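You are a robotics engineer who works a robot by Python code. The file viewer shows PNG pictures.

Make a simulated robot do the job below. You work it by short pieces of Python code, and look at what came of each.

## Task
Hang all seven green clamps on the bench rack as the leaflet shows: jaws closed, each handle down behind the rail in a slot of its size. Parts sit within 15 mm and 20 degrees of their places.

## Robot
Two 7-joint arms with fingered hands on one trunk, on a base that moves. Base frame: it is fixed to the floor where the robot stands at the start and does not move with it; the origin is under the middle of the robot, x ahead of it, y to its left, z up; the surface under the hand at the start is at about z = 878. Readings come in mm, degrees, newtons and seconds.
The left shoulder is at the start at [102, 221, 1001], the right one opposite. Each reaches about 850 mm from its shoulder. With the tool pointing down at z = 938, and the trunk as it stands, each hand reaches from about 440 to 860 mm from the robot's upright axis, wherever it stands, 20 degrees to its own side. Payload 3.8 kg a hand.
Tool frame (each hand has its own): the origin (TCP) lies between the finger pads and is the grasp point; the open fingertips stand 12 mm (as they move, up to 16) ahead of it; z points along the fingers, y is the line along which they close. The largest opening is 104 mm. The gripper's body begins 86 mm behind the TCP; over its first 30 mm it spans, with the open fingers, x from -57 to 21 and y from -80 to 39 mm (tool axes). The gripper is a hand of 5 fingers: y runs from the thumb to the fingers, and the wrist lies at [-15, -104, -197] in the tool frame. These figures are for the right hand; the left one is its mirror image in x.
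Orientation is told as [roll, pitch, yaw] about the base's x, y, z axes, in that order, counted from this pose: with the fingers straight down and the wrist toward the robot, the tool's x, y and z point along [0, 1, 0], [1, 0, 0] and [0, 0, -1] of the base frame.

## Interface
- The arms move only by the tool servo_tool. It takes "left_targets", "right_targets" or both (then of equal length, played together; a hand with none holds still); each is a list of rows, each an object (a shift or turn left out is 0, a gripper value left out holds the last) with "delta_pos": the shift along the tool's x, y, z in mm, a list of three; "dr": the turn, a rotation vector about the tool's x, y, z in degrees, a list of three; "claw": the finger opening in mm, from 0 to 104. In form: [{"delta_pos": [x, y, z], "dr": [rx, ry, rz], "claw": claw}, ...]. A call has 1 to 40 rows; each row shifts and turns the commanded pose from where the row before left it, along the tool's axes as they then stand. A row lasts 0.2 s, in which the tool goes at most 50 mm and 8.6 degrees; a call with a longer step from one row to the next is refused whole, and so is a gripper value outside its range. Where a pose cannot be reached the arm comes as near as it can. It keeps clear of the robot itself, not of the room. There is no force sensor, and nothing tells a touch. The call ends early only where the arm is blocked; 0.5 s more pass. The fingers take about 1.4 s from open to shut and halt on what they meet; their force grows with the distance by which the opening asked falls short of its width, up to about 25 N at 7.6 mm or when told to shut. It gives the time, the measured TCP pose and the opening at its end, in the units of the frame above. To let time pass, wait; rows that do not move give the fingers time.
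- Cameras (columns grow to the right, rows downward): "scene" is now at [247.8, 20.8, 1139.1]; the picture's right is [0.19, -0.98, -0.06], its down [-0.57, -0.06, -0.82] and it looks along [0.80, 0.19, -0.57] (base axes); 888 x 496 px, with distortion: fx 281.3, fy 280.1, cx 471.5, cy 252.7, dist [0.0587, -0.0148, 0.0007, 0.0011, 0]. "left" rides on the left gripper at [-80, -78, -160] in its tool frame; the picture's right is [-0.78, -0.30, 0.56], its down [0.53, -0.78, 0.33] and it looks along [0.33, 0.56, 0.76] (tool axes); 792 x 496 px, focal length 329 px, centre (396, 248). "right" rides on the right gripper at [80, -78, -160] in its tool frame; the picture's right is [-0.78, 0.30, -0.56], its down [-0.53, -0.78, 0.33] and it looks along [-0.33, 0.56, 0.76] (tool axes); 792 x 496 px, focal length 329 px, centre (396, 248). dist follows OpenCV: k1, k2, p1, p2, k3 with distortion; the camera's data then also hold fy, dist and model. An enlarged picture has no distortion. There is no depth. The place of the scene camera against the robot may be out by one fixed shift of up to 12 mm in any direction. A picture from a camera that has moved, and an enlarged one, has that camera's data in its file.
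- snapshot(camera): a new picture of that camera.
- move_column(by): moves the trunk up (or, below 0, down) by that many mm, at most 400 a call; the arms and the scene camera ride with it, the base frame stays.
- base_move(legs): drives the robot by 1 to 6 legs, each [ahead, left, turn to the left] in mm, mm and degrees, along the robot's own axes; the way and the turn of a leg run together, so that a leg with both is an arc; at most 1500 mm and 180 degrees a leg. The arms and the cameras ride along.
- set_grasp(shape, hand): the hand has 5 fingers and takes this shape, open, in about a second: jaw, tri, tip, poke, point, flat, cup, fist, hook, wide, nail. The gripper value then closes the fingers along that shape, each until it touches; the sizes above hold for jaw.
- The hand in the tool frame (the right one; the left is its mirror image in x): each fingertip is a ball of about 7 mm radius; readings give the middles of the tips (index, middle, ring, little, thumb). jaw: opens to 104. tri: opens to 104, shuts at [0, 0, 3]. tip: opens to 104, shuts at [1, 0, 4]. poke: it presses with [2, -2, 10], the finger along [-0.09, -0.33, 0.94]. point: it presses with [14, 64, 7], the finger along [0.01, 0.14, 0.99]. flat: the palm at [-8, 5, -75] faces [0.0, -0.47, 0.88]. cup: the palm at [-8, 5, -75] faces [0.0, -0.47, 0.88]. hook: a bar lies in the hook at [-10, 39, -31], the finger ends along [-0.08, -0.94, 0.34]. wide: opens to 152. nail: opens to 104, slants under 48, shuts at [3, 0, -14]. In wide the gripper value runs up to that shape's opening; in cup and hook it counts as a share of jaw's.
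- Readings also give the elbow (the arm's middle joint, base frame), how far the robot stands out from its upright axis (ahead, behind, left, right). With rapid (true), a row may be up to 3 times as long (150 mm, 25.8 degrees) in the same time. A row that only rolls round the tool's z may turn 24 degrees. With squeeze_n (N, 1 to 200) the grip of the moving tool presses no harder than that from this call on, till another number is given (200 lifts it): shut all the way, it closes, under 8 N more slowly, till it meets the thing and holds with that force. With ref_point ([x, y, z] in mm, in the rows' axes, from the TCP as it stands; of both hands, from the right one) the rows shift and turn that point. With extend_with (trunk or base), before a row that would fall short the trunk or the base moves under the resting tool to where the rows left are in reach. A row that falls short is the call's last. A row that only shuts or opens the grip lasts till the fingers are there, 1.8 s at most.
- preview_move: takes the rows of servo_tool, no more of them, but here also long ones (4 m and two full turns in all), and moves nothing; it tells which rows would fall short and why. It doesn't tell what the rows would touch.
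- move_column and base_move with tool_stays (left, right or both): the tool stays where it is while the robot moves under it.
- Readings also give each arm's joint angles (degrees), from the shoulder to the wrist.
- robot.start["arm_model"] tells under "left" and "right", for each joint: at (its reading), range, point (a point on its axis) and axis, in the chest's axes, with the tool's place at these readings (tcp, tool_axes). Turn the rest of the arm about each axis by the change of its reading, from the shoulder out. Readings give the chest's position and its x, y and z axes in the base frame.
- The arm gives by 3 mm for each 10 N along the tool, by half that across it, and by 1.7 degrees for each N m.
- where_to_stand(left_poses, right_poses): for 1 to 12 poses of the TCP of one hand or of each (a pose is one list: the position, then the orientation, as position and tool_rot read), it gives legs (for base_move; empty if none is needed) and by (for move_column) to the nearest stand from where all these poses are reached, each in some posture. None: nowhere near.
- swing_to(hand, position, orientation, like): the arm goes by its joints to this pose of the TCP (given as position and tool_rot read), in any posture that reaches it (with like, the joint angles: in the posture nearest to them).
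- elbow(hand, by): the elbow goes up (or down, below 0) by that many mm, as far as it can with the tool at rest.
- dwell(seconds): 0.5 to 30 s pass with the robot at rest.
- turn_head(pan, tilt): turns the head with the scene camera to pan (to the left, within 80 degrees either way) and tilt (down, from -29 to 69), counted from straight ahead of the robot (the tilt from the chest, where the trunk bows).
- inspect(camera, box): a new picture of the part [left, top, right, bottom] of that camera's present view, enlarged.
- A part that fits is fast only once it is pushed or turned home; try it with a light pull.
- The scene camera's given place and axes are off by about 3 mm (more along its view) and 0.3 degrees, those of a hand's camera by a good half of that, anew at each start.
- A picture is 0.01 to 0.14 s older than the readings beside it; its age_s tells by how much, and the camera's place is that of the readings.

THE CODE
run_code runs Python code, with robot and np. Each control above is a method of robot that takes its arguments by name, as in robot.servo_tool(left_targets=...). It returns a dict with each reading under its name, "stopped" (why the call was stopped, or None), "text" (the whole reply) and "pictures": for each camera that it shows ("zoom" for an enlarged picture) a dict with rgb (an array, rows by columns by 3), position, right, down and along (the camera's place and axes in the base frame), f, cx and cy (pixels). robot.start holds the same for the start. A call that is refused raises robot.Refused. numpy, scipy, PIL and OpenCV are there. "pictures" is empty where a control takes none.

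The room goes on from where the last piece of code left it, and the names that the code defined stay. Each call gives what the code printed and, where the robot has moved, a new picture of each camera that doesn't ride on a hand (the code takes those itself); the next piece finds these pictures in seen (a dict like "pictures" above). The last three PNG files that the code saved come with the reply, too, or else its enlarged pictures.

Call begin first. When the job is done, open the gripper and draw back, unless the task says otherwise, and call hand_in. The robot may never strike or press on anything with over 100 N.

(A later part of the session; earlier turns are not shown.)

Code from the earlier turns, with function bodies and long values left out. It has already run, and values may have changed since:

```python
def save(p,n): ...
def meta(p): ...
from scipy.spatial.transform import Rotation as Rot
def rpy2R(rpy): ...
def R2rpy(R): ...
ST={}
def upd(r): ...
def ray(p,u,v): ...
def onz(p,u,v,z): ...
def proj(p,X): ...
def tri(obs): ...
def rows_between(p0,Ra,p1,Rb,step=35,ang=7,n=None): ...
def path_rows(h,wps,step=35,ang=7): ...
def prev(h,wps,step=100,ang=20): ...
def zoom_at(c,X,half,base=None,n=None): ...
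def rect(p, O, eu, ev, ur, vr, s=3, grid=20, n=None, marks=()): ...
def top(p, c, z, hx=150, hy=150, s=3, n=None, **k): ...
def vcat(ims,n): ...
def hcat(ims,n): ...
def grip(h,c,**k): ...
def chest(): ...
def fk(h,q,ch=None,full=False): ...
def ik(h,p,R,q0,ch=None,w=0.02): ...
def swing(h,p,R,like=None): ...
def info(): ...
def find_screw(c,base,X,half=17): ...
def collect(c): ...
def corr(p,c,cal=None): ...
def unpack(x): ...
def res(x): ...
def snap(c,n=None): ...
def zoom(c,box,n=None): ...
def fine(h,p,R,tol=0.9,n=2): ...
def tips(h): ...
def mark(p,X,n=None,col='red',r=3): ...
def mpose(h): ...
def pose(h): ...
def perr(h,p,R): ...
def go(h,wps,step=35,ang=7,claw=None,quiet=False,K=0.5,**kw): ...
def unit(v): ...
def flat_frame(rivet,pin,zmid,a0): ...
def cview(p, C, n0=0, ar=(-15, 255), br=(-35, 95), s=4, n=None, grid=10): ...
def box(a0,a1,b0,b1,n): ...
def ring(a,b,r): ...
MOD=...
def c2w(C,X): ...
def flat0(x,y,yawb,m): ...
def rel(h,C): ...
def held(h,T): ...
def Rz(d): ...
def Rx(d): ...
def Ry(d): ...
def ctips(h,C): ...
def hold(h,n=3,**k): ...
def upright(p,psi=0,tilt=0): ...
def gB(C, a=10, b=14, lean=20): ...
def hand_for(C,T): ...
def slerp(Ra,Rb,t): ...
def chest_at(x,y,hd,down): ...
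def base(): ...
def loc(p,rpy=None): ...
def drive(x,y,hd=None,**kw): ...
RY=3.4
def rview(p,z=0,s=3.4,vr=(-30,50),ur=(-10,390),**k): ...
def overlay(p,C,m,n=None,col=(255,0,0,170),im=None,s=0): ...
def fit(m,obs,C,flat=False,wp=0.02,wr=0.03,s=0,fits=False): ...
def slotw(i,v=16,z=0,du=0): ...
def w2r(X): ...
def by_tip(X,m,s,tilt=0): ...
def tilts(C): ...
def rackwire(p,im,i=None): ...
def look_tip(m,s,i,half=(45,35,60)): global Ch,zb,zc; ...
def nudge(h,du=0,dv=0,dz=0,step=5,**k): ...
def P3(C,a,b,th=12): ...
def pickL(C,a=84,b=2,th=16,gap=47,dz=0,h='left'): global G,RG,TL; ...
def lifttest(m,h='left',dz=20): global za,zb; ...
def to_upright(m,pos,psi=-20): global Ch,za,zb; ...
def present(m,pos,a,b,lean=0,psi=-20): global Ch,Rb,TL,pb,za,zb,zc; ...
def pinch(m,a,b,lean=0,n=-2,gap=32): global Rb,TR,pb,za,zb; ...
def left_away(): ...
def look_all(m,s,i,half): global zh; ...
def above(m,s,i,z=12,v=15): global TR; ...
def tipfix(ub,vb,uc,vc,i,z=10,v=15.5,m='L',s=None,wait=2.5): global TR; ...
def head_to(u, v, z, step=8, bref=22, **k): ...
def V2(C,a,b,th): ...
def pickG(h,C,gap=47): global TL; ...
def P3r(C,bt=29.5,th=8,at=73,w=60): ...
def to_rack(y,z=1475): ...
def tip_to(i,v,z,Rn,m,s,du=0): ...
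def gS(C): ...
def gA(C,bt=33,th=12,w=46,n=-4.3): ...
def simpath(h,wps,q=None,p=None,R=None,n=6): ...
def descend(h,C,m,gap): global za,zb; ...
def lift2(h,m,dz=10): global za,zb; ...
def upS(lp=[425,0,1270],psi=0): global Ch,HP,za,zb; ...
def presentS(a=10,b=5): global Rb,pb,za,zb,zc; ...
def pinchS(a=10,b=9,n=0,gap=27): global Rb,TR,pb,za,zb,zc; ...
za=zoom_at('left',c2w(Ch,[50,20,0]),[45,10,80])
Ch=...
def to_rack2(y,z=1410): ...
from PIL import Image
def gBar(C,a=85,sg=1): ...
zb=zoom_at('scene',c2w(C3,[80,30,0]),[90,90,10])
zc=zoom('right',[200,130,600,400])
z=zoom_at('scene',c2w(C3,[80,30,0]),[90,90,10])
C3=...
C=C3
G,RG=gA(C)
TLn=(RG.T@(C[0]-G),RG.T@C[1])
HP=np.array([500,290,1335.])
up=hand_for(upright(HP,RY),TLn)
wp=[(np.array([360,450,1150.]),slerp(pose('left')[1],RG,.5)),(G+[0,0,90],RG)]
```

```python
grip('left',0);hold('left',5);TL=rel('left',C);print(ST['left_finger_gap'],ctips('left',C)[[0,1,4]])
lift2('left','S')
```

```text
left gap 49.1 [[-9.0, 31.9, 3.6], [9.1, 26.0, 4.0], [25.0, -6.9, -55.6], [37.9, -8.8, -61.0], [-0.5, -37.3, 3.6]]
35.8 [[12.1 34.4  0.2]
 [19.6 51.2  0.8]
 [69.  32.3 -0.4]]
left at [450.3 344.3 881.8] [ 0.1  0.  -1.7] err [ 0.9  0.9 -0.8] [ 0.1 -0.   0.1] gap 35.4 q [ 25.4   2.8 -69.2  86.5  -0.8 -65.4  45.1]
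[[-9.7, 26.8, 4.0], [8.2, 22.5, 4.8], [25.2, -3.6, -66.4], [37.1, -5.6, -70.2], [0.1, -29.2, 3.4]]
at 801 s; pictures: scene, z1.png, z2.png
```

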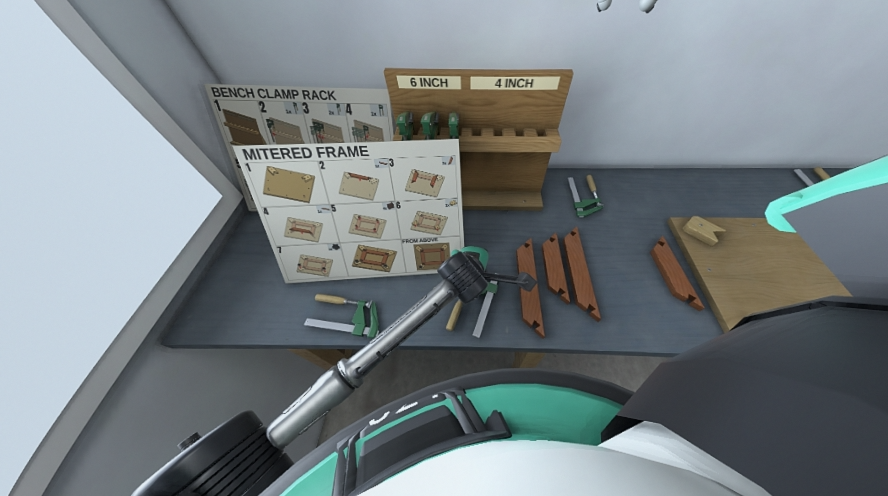

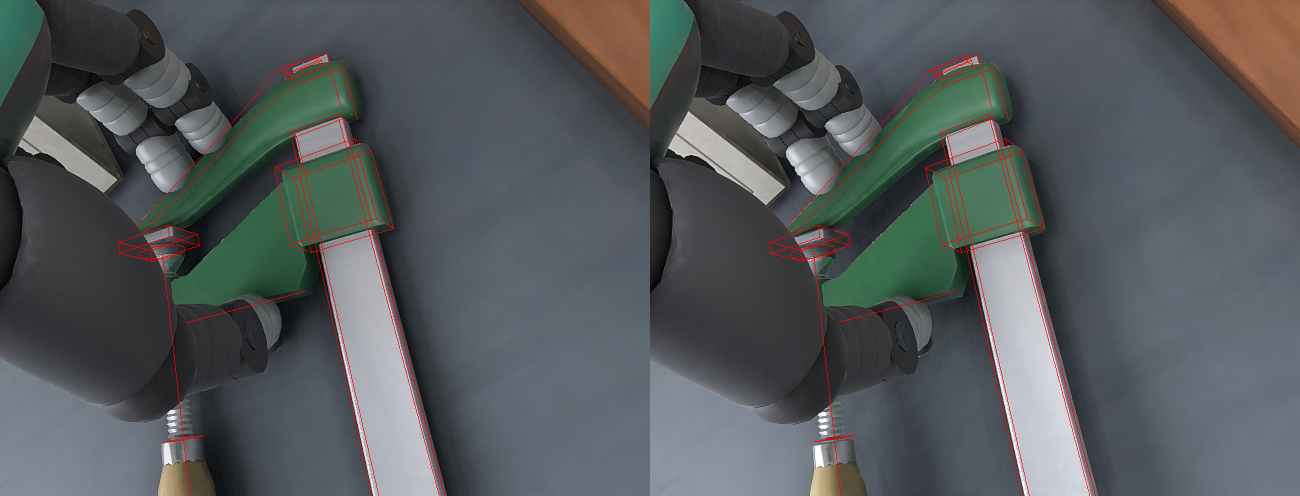

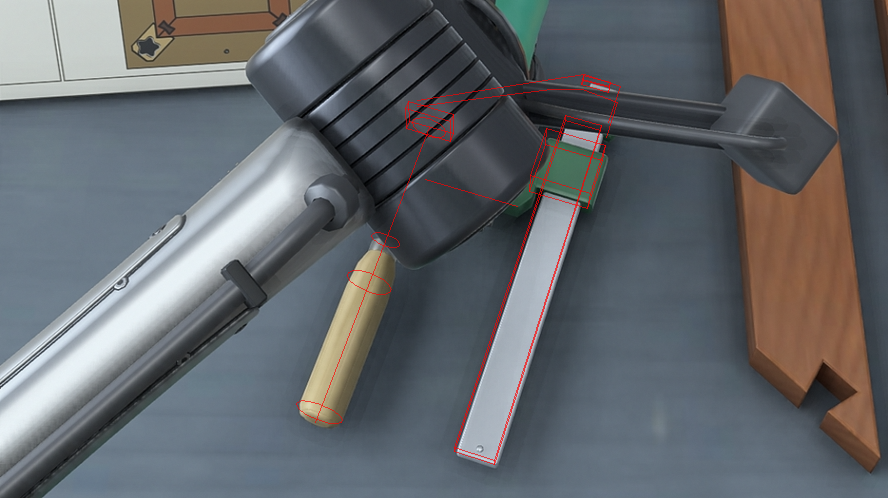

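```python
def upS2(HP,psi=RY,pan=-22,tilt=22,mid=[-20,0,0]):
    global zb,za,Ch
    up=hand_for(upright(HP,psi),TL)
    go('left',[(G+[0,0,45],RG),((G+up[0])/2+mid,slerp(RG,up[1],.5)),up],step=28,ang=6.5)
    print(ST['left_finger_gap'],ST['left_fingertips'],ST['left_elbow'])
    upd(robot.turn_head(pan=pan,tilt=tilt))
    Ch=held('left',TL)
    zb=zoom_at('scene',c2w(Ch,[80,30,0]),[45,25,95]);overlay(zb,Ch,'S','z1.png')
    za=zoom_at('left',c2w(Ch,[70,20,0]),[45,10,90]);overlay(za,Ch,'S','z2.png')
HP=np.array([480,325,1325.]);upS2(HP)
```

```text
left at [ 515.8  329.2 1287.5] [-89.4 -77.9   3. ] err [-2.5 -1.3  2.7] [0.  0.  0.1] gap 35.3 q [  79.9    8.2 -104.4   64.9   48.9   69.7   61.2]
35.3 [[-7.6, 26.1, 4.2], [9.2, 20.4, 4.0], [25.2, -3.6, -66.4], [37.1, -5.6, -70.2], [-1.5, -30.6, 2.1]] [219.9, 661.9, 1291.1]
at 807 s; pictures: scene, z1.png, z2.png
```

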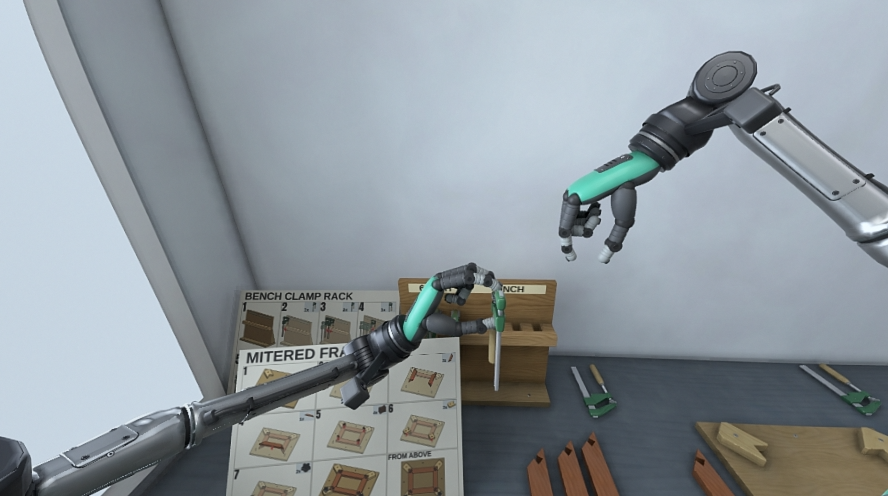

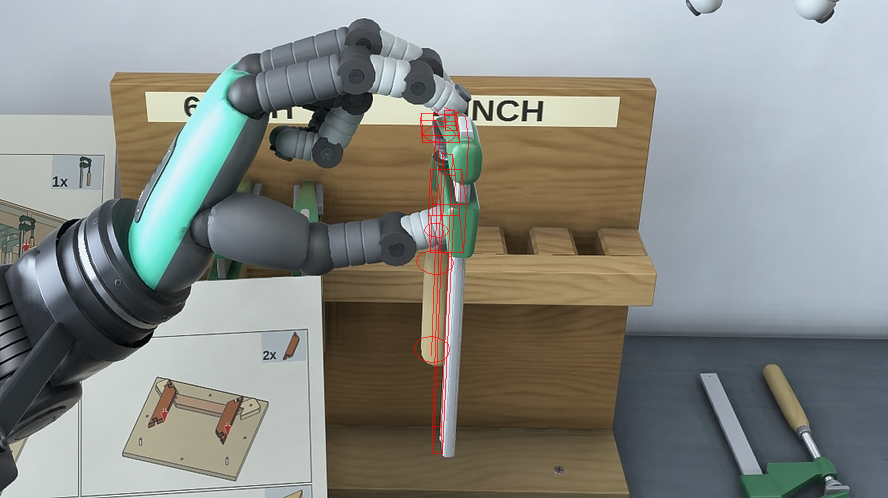

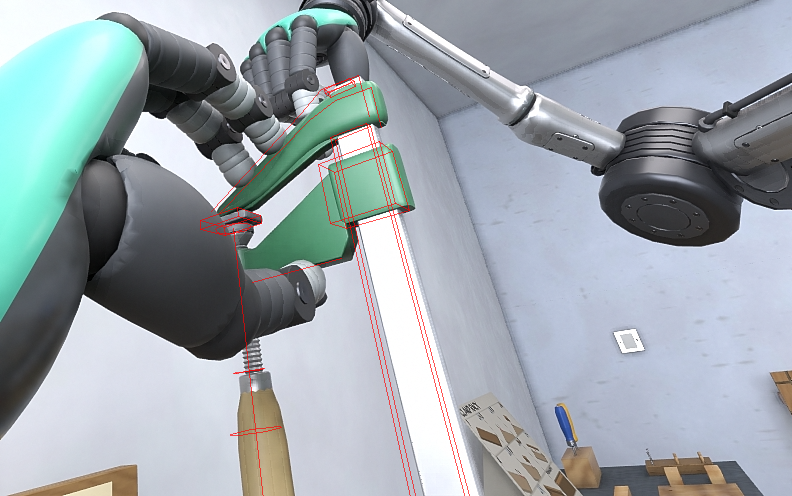

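```python
Ch=fit('S',[(zb,'top',465,118),(zb,'bem',448,455),(zb,'bolm',461,256),(zb,'tip',432,360),(za,'bto',359,77),(za,'bil',344,222),(za,'biu',332,165),(za,'bol',404,207),(za,'bou',390,146),(za,'fer',256,384)],Ch)
TL=rel('left',Ch);print(tilts(Ch),ctips('left',Ch)[[0,1,4]])
pb,Rb=gB(Ch,10,8,0);print(pb,R2rpy(Rb))
go('right',[(pb+[0,-50,80],Rb),(pb-Rb[:,2]*45,Rb)],claw=28)
zb=zoom_at('scene',c2w(Ch,[15,10,0]),[30,25,55]);overlay(zb,Ch,'S','z1.png',im=mark(zb,tips('right')[[0,4]]))
zc=zoom_at('right',c2w(Ch,[25,15,0]),[35,20,45]);overlay(zc,Ch,'S','z2.png',im=mark(zc,tips('right')[[0,4]]))
za=zoom_at('left',c2w(Ch,[10,15,0]),[40,10,50]);overlay(za,Ch,'S','z3.png',im=mark(za,tips('right')[[0,4]]))
```

```text
fit resid [0.9 1.3 0.3 0.8 1.5 0.7 1.2 1.5 0.1 0.8] change [-1.3 -5.   0.2  0.4  0.3  3.6  0. ]
[-3.5  0.5 -0.4] [[14.  39.3 -2.1]
 [23.  54.6 -1.4]
 [70.8 33.9 -4.2]]
[ 484.5  319.6 1317.4] [ 0.3 -0.5 96.9]
right at [ 482.5  316.5 1365.4] [ 0.4 -0.7 96.7] err [-2.3 -2.8  3. ] [ 0.2  0.1 -0.1] gap 27.4 q [ 75.9  57.3 -33.8 107.7 109.8 -98.3 -14.9]
at 809 s; pictures: scene, z1.png, z2.png, z3.png
```

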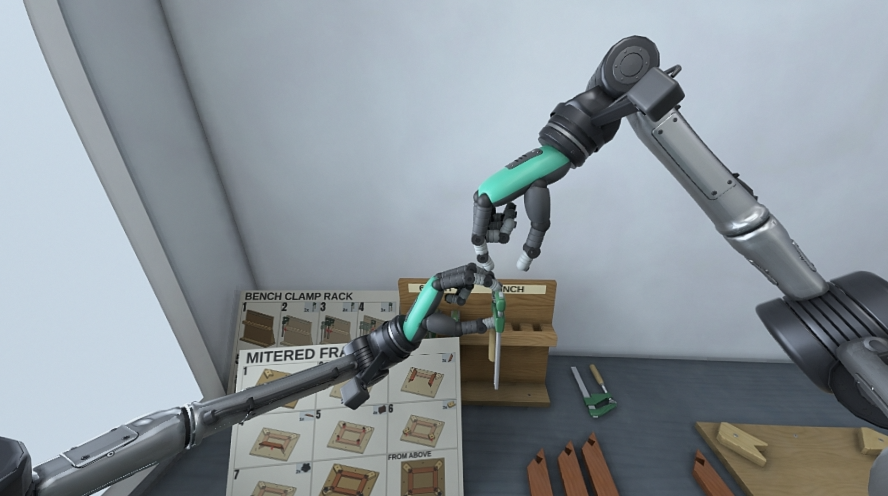

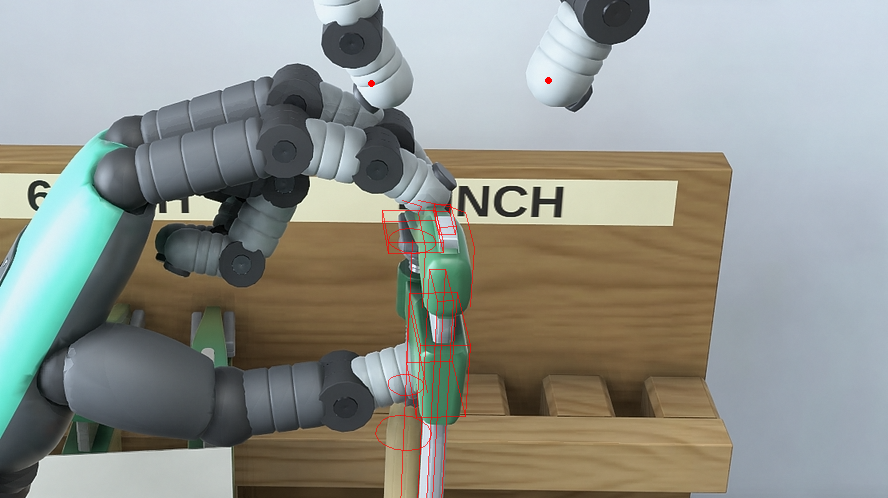

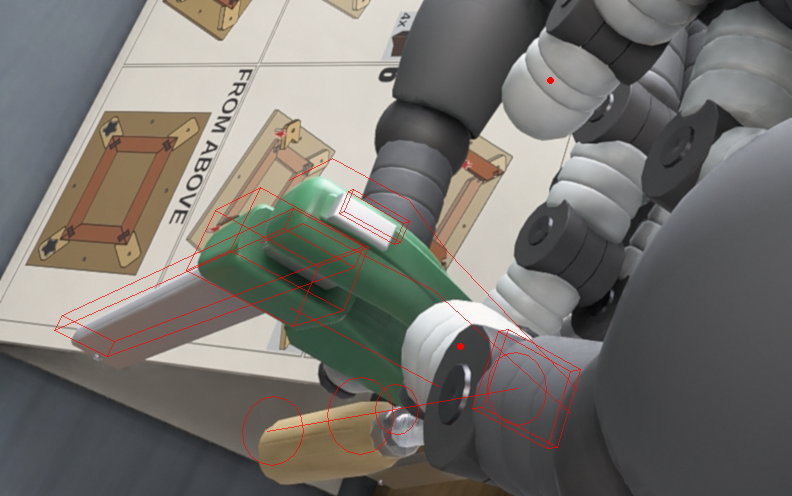

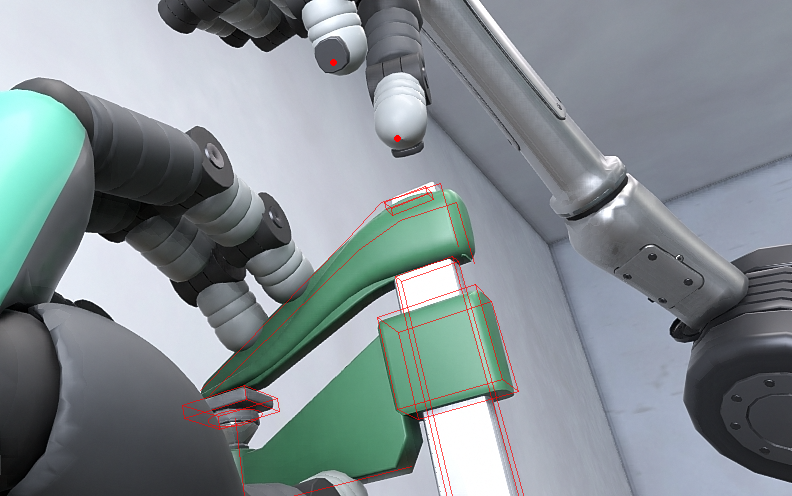

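```python
def look3(name=''):
    global za,zb,zc
    zb=zoom_at('scene',c2w(Ch,[15,10,0]),[30,25,45]);overlay(zb,Ch,'S','z1.png',im=mark(zb,tips('right')[[0,4]]))
    zc=zoom_at('right',c2w(Ch,[25,15,0]),[35,20,45]);overlay(zc,Ch,'S','z2.png',im=mark(zc,tips('right')[[0,4]]))
    za=zoom_at('left',c2w(Ch,[15,15,0]),[35,10,35]);overlay(za,Ch,'S','z3.png',im=mark(za,tips('right')[[0,4]]))
pb,Rb=gB(Ch,10.5,9,0)
go('right',[(pb-Rb[:,2]*20,Rb)],step=12,quiet=True);go('right',[(pb,Rb)],step=7,quiet=True);fine('right',pb,Rb,tol=1.3,n=1)
print(ctips('right',Ch)[[0,4]]);look3()
```

```text
right fine [ 486.9  321.1 1317.9] [ 0.4 -0.3 96.8] err [1.4 1.4 1. ] [-0.2  0.  -0. ] q [ 69.9  62.1 -36.5 112.1 108.7 -91.3 -18.4]
[[ 14.3   9.4 -21.9]
 [ 13.6   9.8  21.3]]
at 812 s; pictures: scene, z1.png, z2.png, z3.png
```

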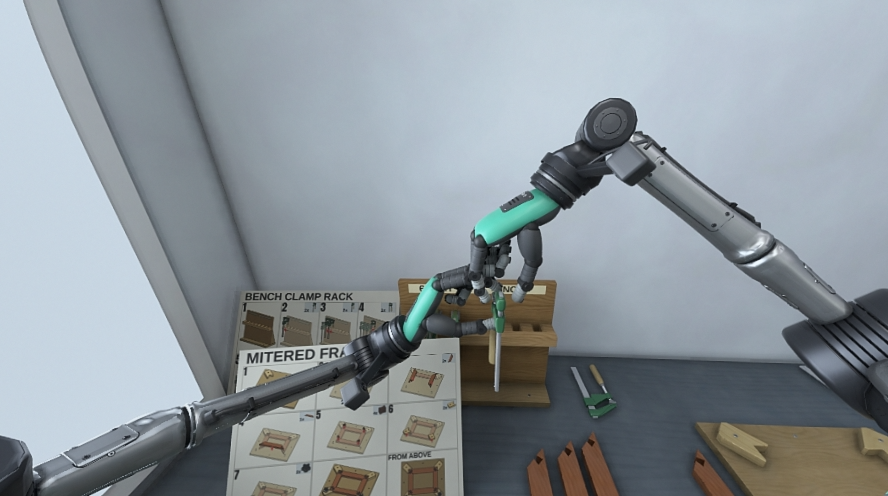

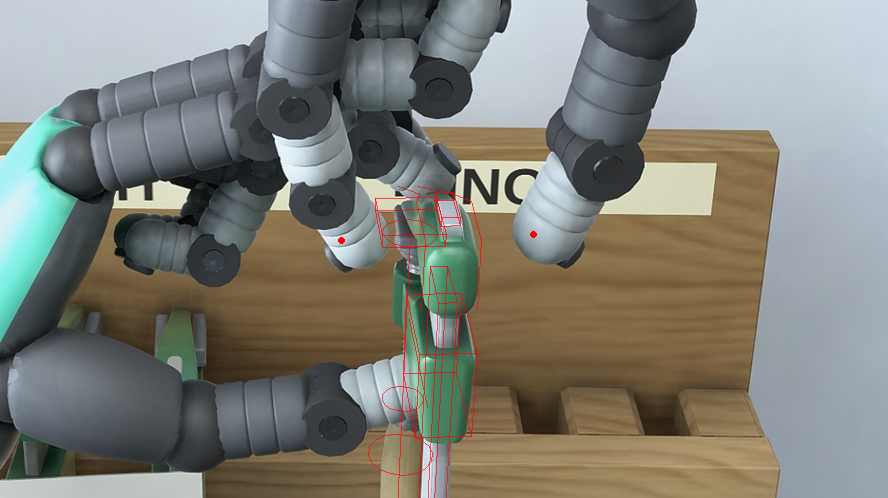

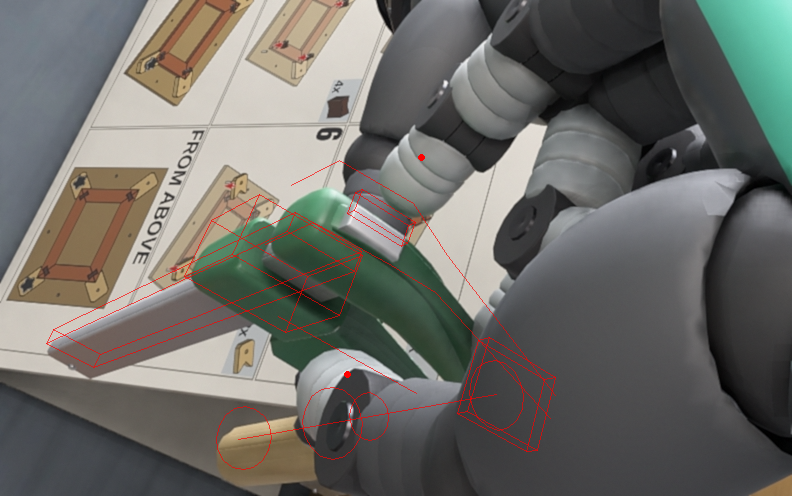

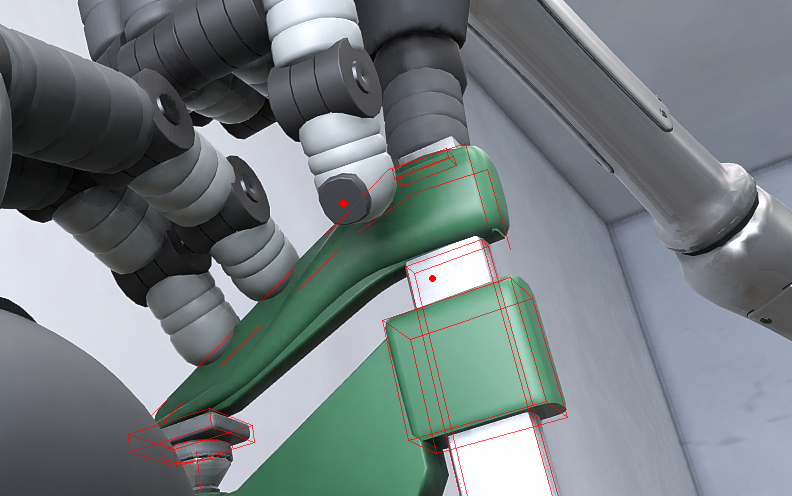

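```python
grip('right',0,squeeze_n=14);hold('right',4);print(ST['right_finger_gap'],ST['right_fingertips'],ctips('right',Ch)[[0,4]])
TR=rel('right',Ch);look3()
```

```text
right gap 4.8 [[1.2, 9.6, 3.8], [-8.4, -3.0, -53.3], [-24.5, -7.0, -61.9], [-35.8, -7.5, -68.0], [-0.4, -10.9, 3.3]]
4.8 [[1.2, 9.6, 3.8], [-8.3, -2.1, -60.0], [-24.9, -4.1, -66.2], [-37.0, -6.6, -70.5], [-0.4, -10.9, 3.3]] [[ 13.8   8.6 -10.2]
 [ 13.3  10.2  10.3]]
at 815 s; pictures: scene, z1.png, z2.png, z3.png
```

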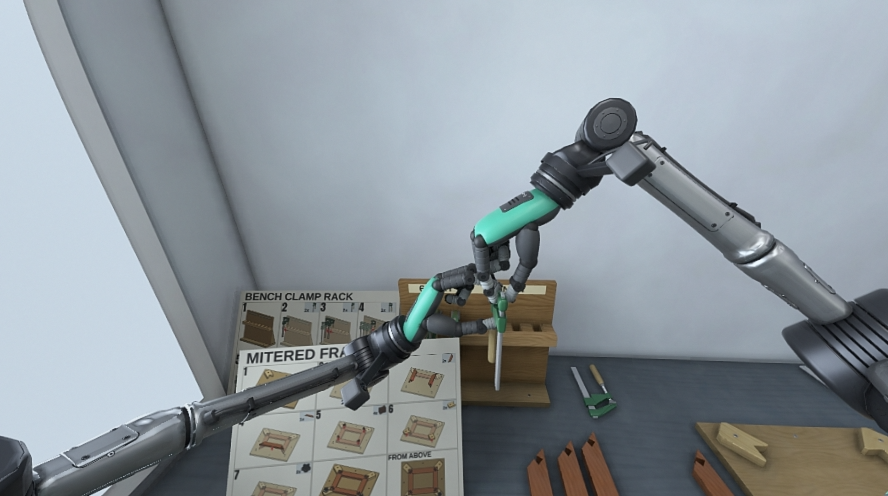

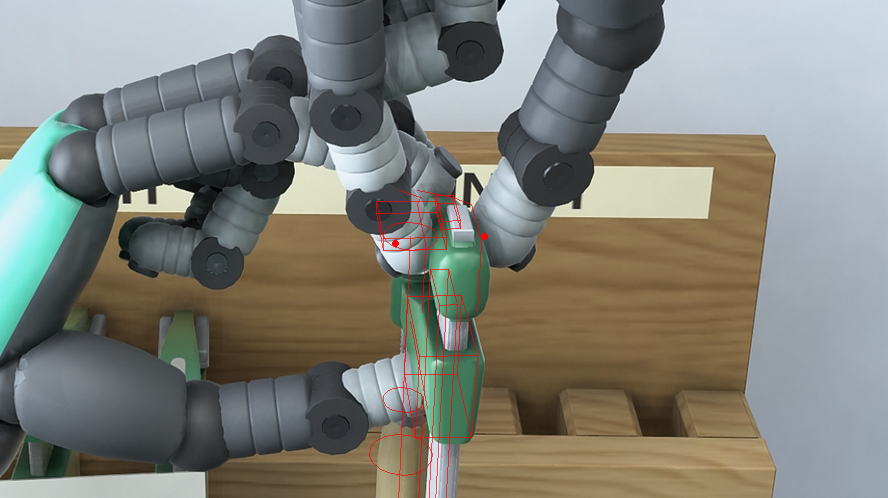

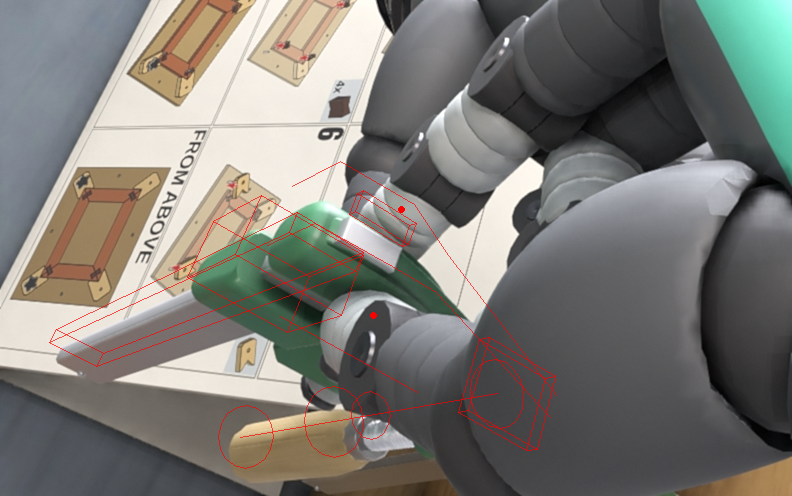

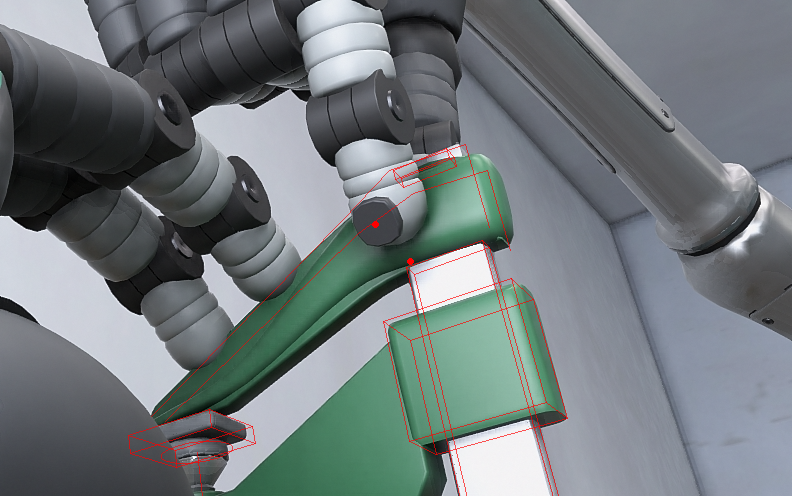

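```python
def cmp(zs,n,crop=None):
    ims=[Image.fromarray(q['rgb']) for q in zs]
    if crop: ims=[i.crop(crop) for i in ims]
    hcat(ims,n)
def both():
    return zoom_at('scene',c2w(Ch,[25,10,0]),[30,25,55]),zoom('right',[270,235,410,345])
A0=both()
grip('left',47);hold('left',3)
A1=both();upd(robot.dwell(seconds=4));A2=both()
print(ST['right_finger_gap'],ST['right_fingertips'])
cmp([A0[0],A1[0],A2[0]],'z1.png',(270,0,620,496));cmp([A0[1],A1[1],A2[1]],'z2.png',(150,0,650,496))
```

```text
left gap 48.1 [[-9.3, 30.7, 3.7], [9.1, 29.7, 3.3], [25.4, -7.4, -58.1], [36.8, -8.4, -64.8], [0.1, -32.8, 3.3]]
4.8 [[1.2, 9.6, 3.8], [-8.3, -2.1, -60.0], [-24.9, -4.1, -66.2], [-37.0, -6.6, -70.5], [0.9, -12.5, 2.9]]
at 821 s; pictures: scene, z1.png, z2.png
```

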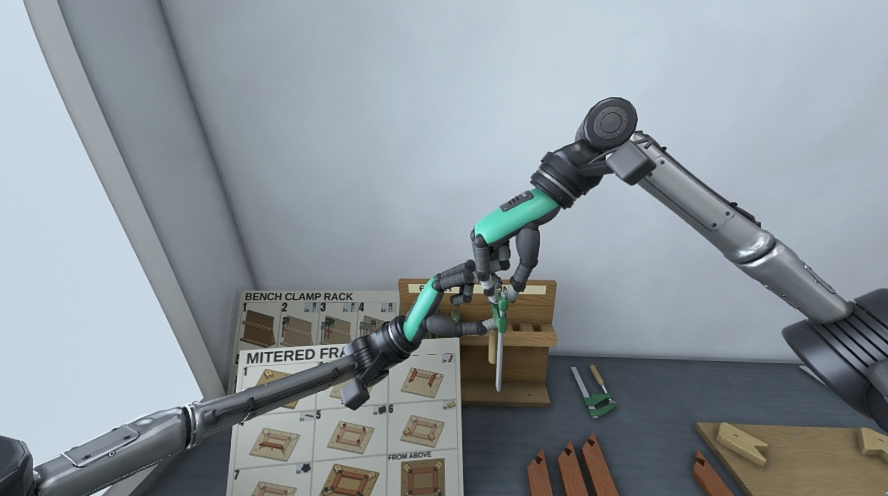

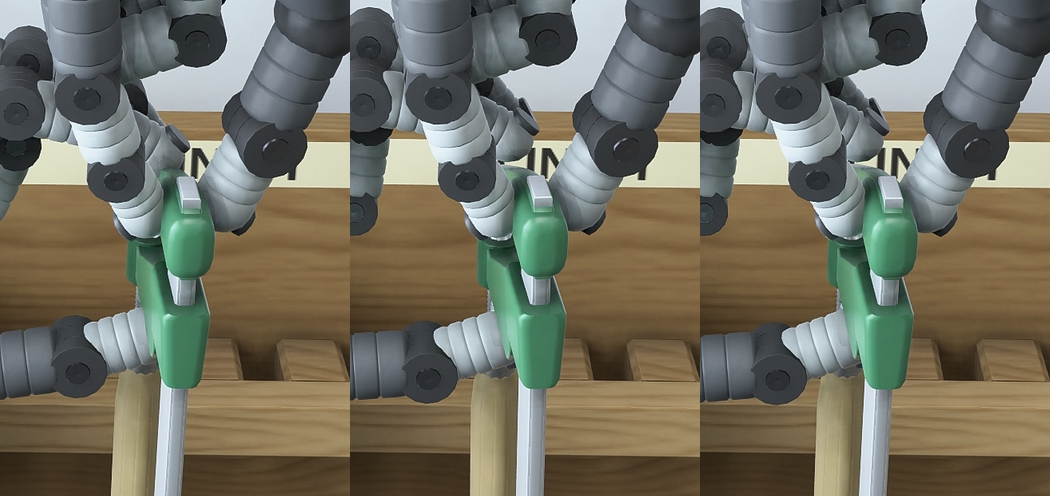

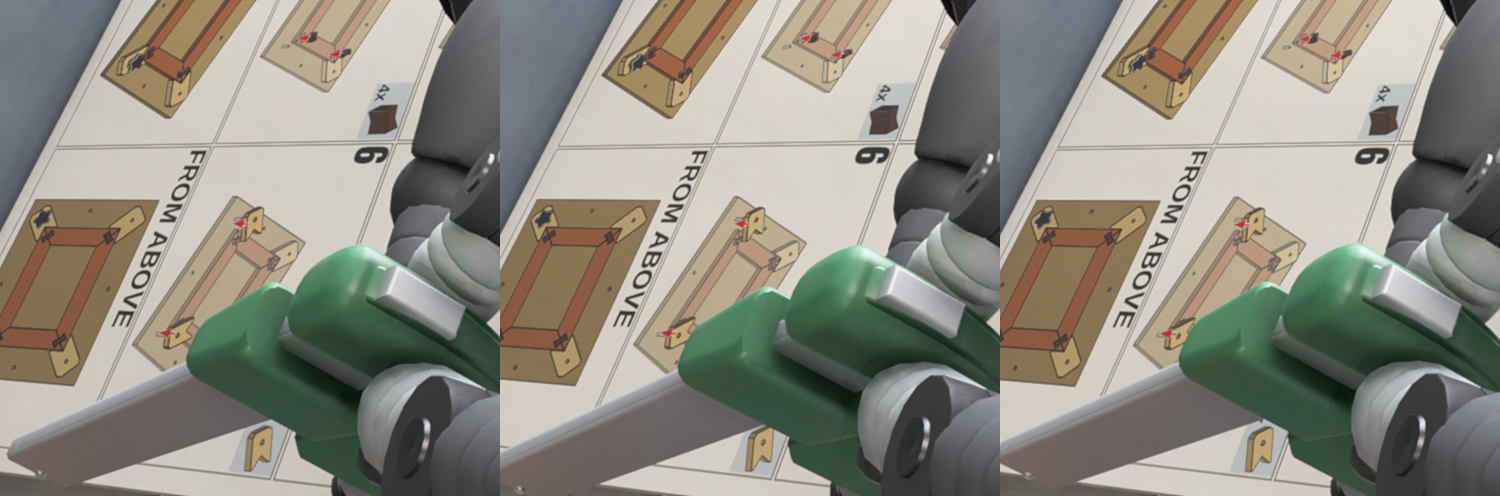

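```python
grip('left',60);hold('left',3)
A3=both();upd(robot.dwell(seconds=5));A4=both()
print(ST['right_finger_gap'],ST['right_fingertips'])
cmp([A2[0],A3[0],A4[0]],'z1.png',(270,0,620,496));cmp([A2[1],A3[1],A4[1]],'z2.png',(230,0,730,496))
za=zoom_at('left',c2w(Ch,[35,20,0]),[40,10,55]);overlay(za,Ch,'S','z3.png')
```

```text
left gap 60.4 [[-9.0, 36.2, 4.2], [9.0, 36.8, 3.8], [25.0, -6.5, -56.0], [37.0, -8.0, -61.4], [0.1, -37.7, 3.2]]
4.8 [[1.2, 9.6, 3.8], [-8.3, -2.1, -60.0], [-24.9, -4.1, -66.2], [-37.0, -6.6, -70.5], [0.7, -11.1, 2.3]]
at 828 s; pictures: scene, z1.png, z2.png, z3.png
```

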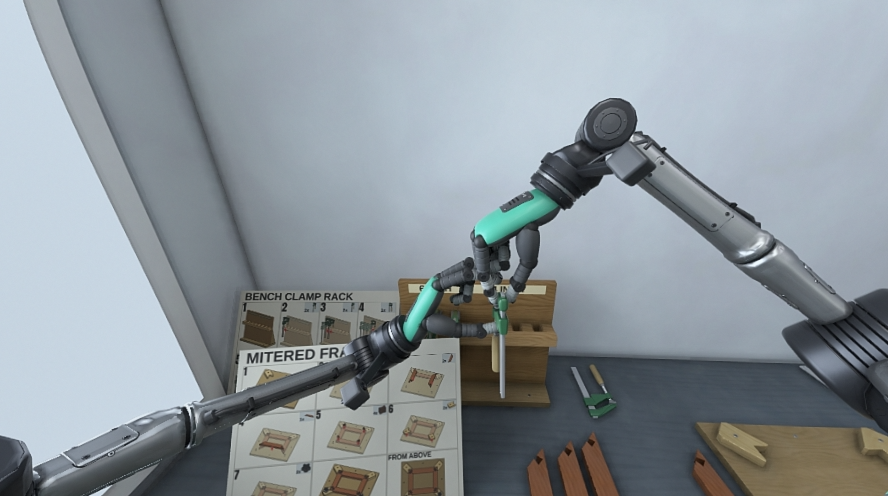

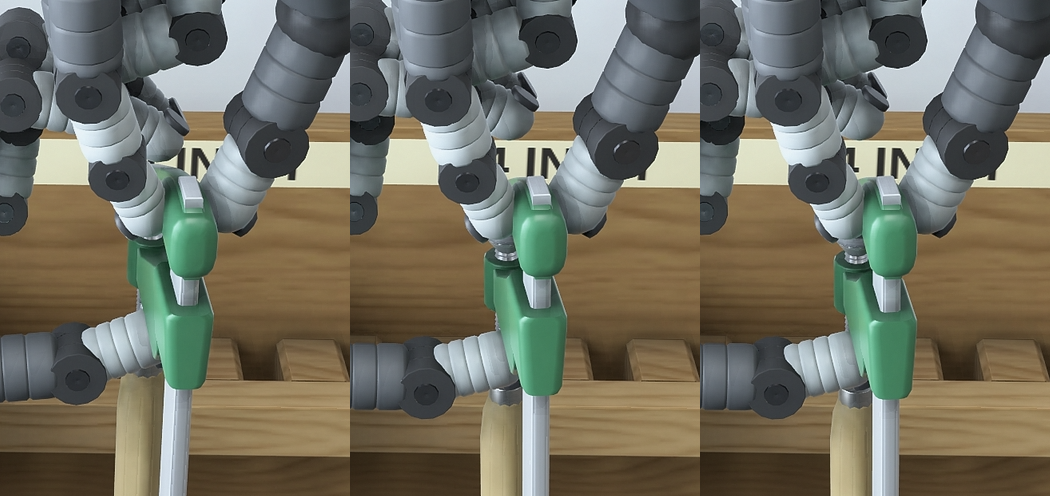

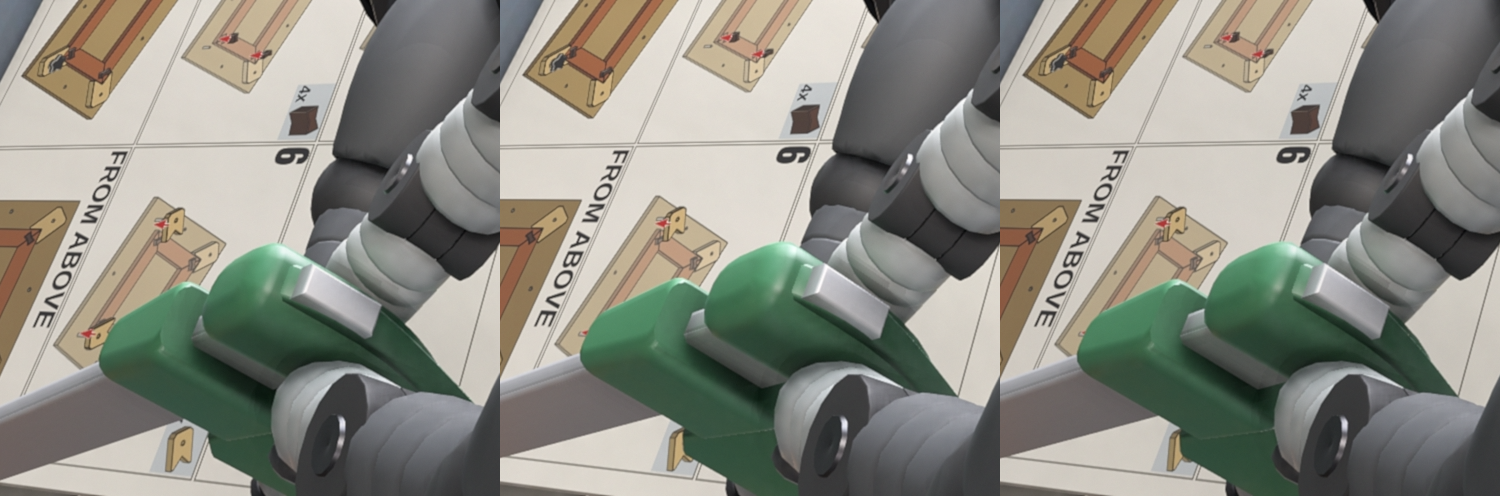

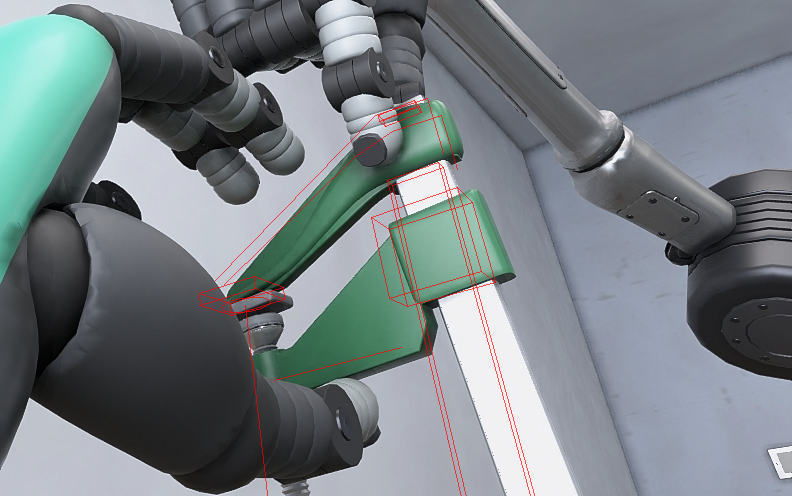

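```python
p,R=pose('left')
go('left',[(p-R[:,2]*20+[0,0,-4],R)],step=5,quiet=True)
go('left',[(p-R[:,2]*110+[-30,0,0],R)],step=25)
A5=both();upd(robot.dwell(seconds=2));A6=both()
cmp([A4[1],A5[1],A6[1]],'z3.png',(230,0,730,496))
Ch=held('right',TR)
zb=zoom_at('scene',c2w(Ch,[80,30,0]),[45,25,100]);overlay(zb,Ch,'S','z1.png')
zc=zoom_at('right',c2w(Ch,[80,30,0]),[45,25,100]);overlay(zc,Ch,'S','z2.png')
za=zoom_at('left',c2w(Ch,[80,30,0]),[55,10,100]);overlay(za,Ch,'S','z4.png')
hcat([Image.open('z2.png'),Image.open('z4.png')],'z2.png')
```

```text
left at [ 479.8  439.  1285.2] [-89.3 -77.9   2.7] err [ 0.7  0.1 -2.6] [ 0.   0.1 -0.1] gap 60.0 q [  81.9   24.8 -106.6   73.7   45.9   76.5   65.5]
at 833 s; pictures: scene, z1.png, z4.png, z2.png
```

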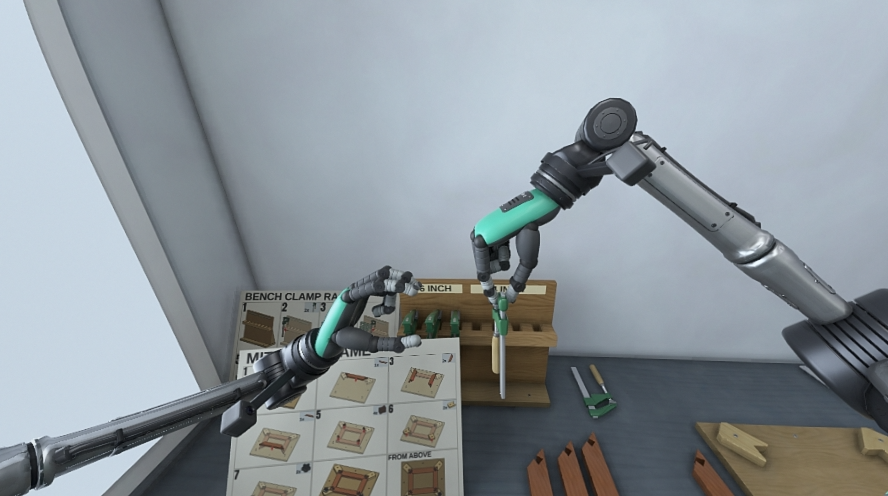

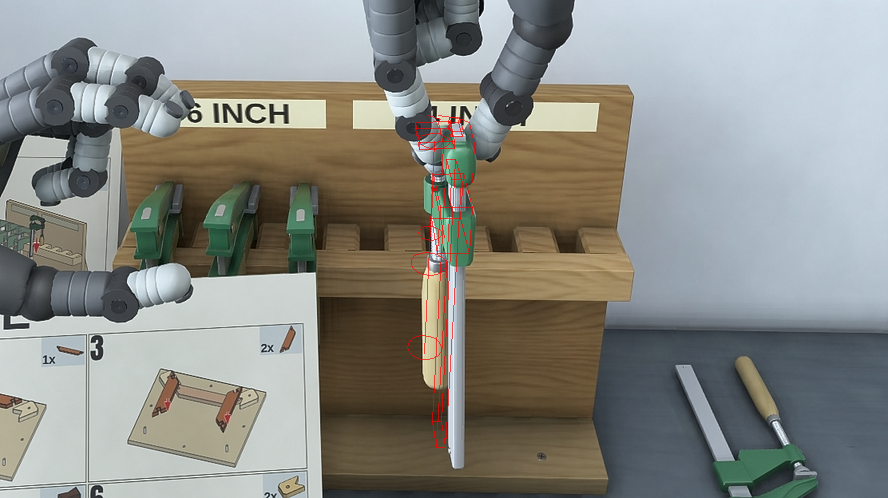

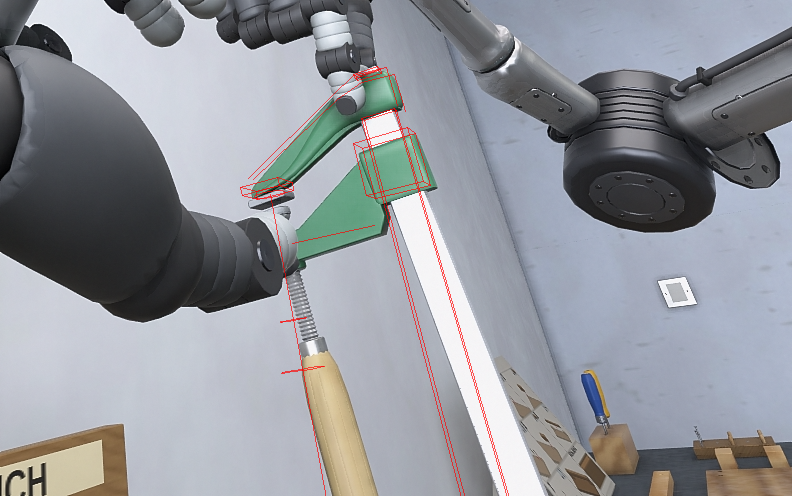

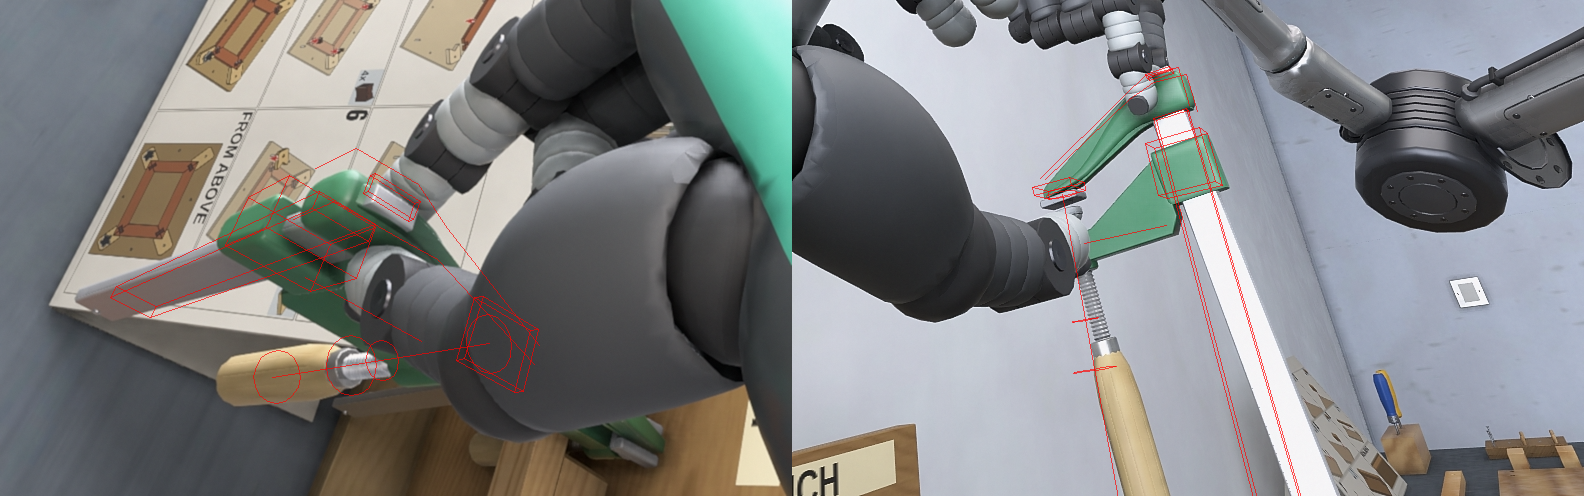

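```python
cmp([A4[1],A5[1],A6[1]],'z3.png',(230,0,730,496))
Ch,sS=fit('S',[(zb,'top',458,129),(zb,'bem',458,467),(zb,'bolm',460,265),(zb,'tip',434,385),(zb,'fer',435,268),(zc,'top',391,212),(zc,'tip',222,383),(zc,'fer',340,370),(za,'fer',314,348),(za,'bto',377,67),(za,'bol',428,186),(za,'bil',377,198)],Ch,fits=True,wp=.01,wr=.01)
TR=rel('right',Ch);print(sS,tilts(Ch),ctips('right',Ch)[[0,4]])
def tipr(): return w2r(c2w(held('right',TR),np.array(MOD['S']['kp']['tip'])+[sS,0,0]))
p,R=pose('right');Rn=Rot.from_euler('z',RY-np.degrees(np.arctan2(Ch[1][1,1],Ch[1][0,1])),degrees=True).as_matrix()@R
t1=tip_to(3,-10,45,Rn,'S',sS);print(t1[0],R2rpy(Rn))
go('right',[(p+[15,0,-2],R)],step=5,quiet=True)
go('right',[((p+t1[0])/2+[0,-12,15],Rn),t1],step=14)
upd(robot.dwell(seconds=1.5))
look_tip('S',sS,3,(50,35,90))
```

```text
fit resid [0.7 1.8 2.1 1.9 3.  1.2 2.2 1.7 1.6 2.2 1.9 2.5] change [ 1.7 -0.7 -2.  -2.2  4.8  0.7  1.6]
1.590521010644554 [-4.1 -1.4 -5.5] [[ 11.8   9.5 -12.9]
 [ 10.8   9.6   7.8]]
[ 683.   368.1 1283.1] [ 0.4 -0.4 92.8]
right at [ 681.8  369.9 1283.7] [ 0.4 -0.4 93. ] err [-1.2  1.8  0.6] [0.  0.  0.2] gap 4.8 q [ 82.3  36.1 -45.8  58.1  90.7 -94.4 -45.7]
model tip [185.1 -11.2  45.6]
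at 840 s; pictures: scene, z3.png, z1.png, z2.png
```

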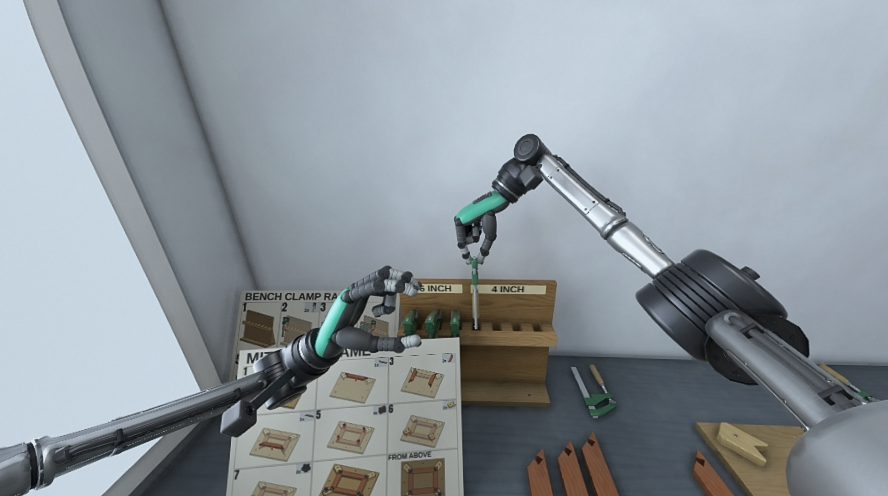

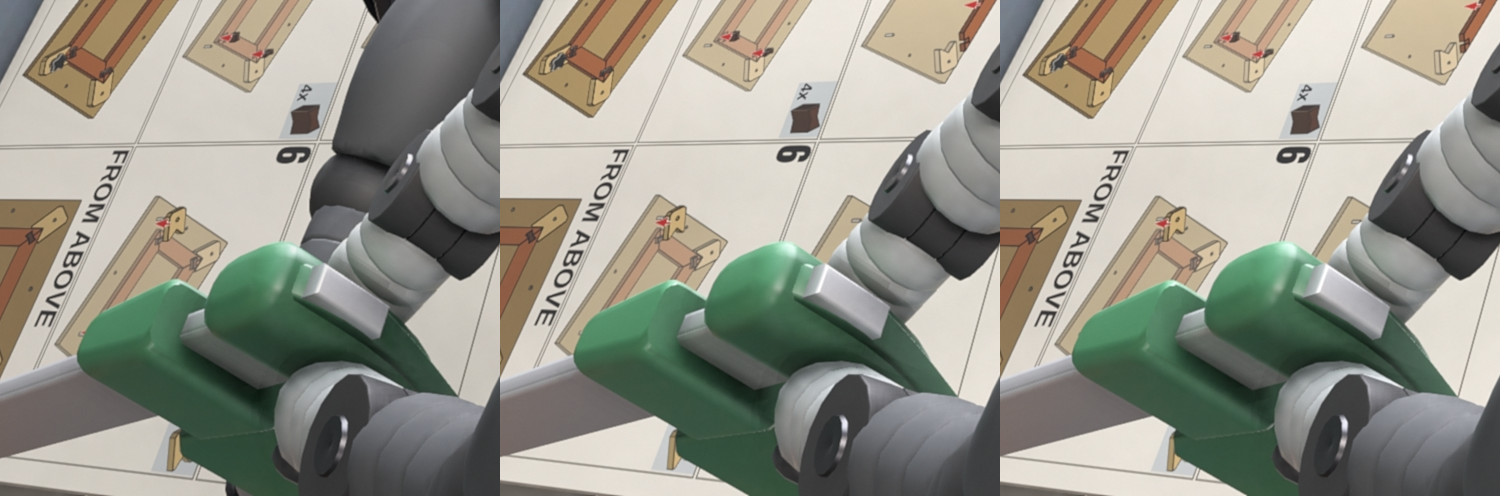

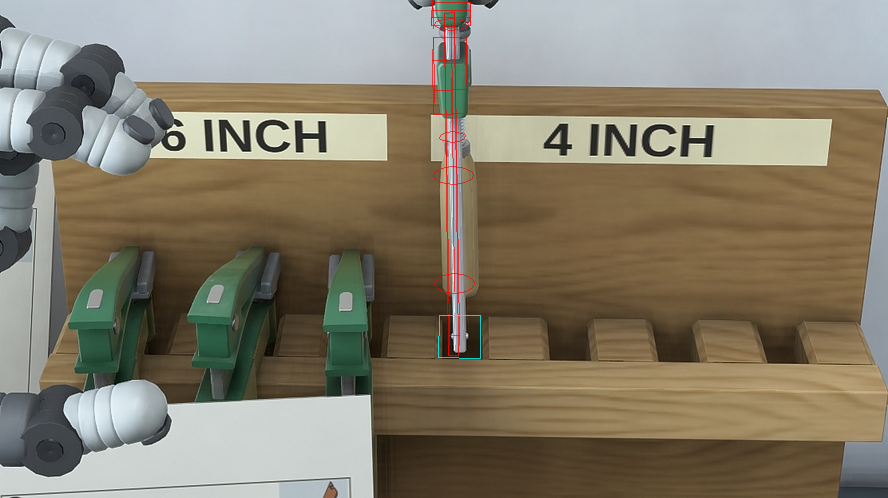

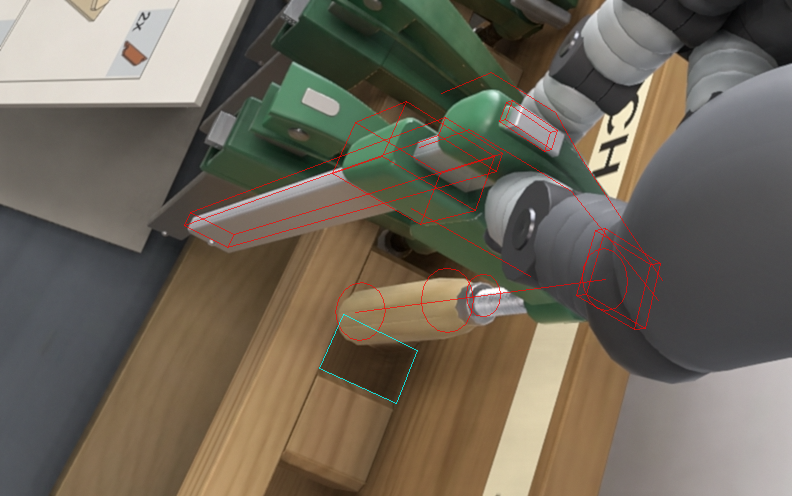

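```python
tipfix(460,288,359,317,3,z=10,v=15.5,m='S',s=sS,wait=1.5)
print(tilts(Ch))
```

```text
tip [186.8 -10.   45.7] [0.6, 0.6]
right at [ 708.6  370.  1248.9] [ 0.4 -0.4 93. ] err [0.8 0.1 1.2] [0.  0.  0.1] gap 4.8 q [ 81.9  32.7 -46.5  48.7  88.8 -92.  -52.9]
model tip [188.4  17.2  10.9]
[-0.3 -1.1 -5.3]
at 846 s; pictures: scene, z1.png, z2.png
```

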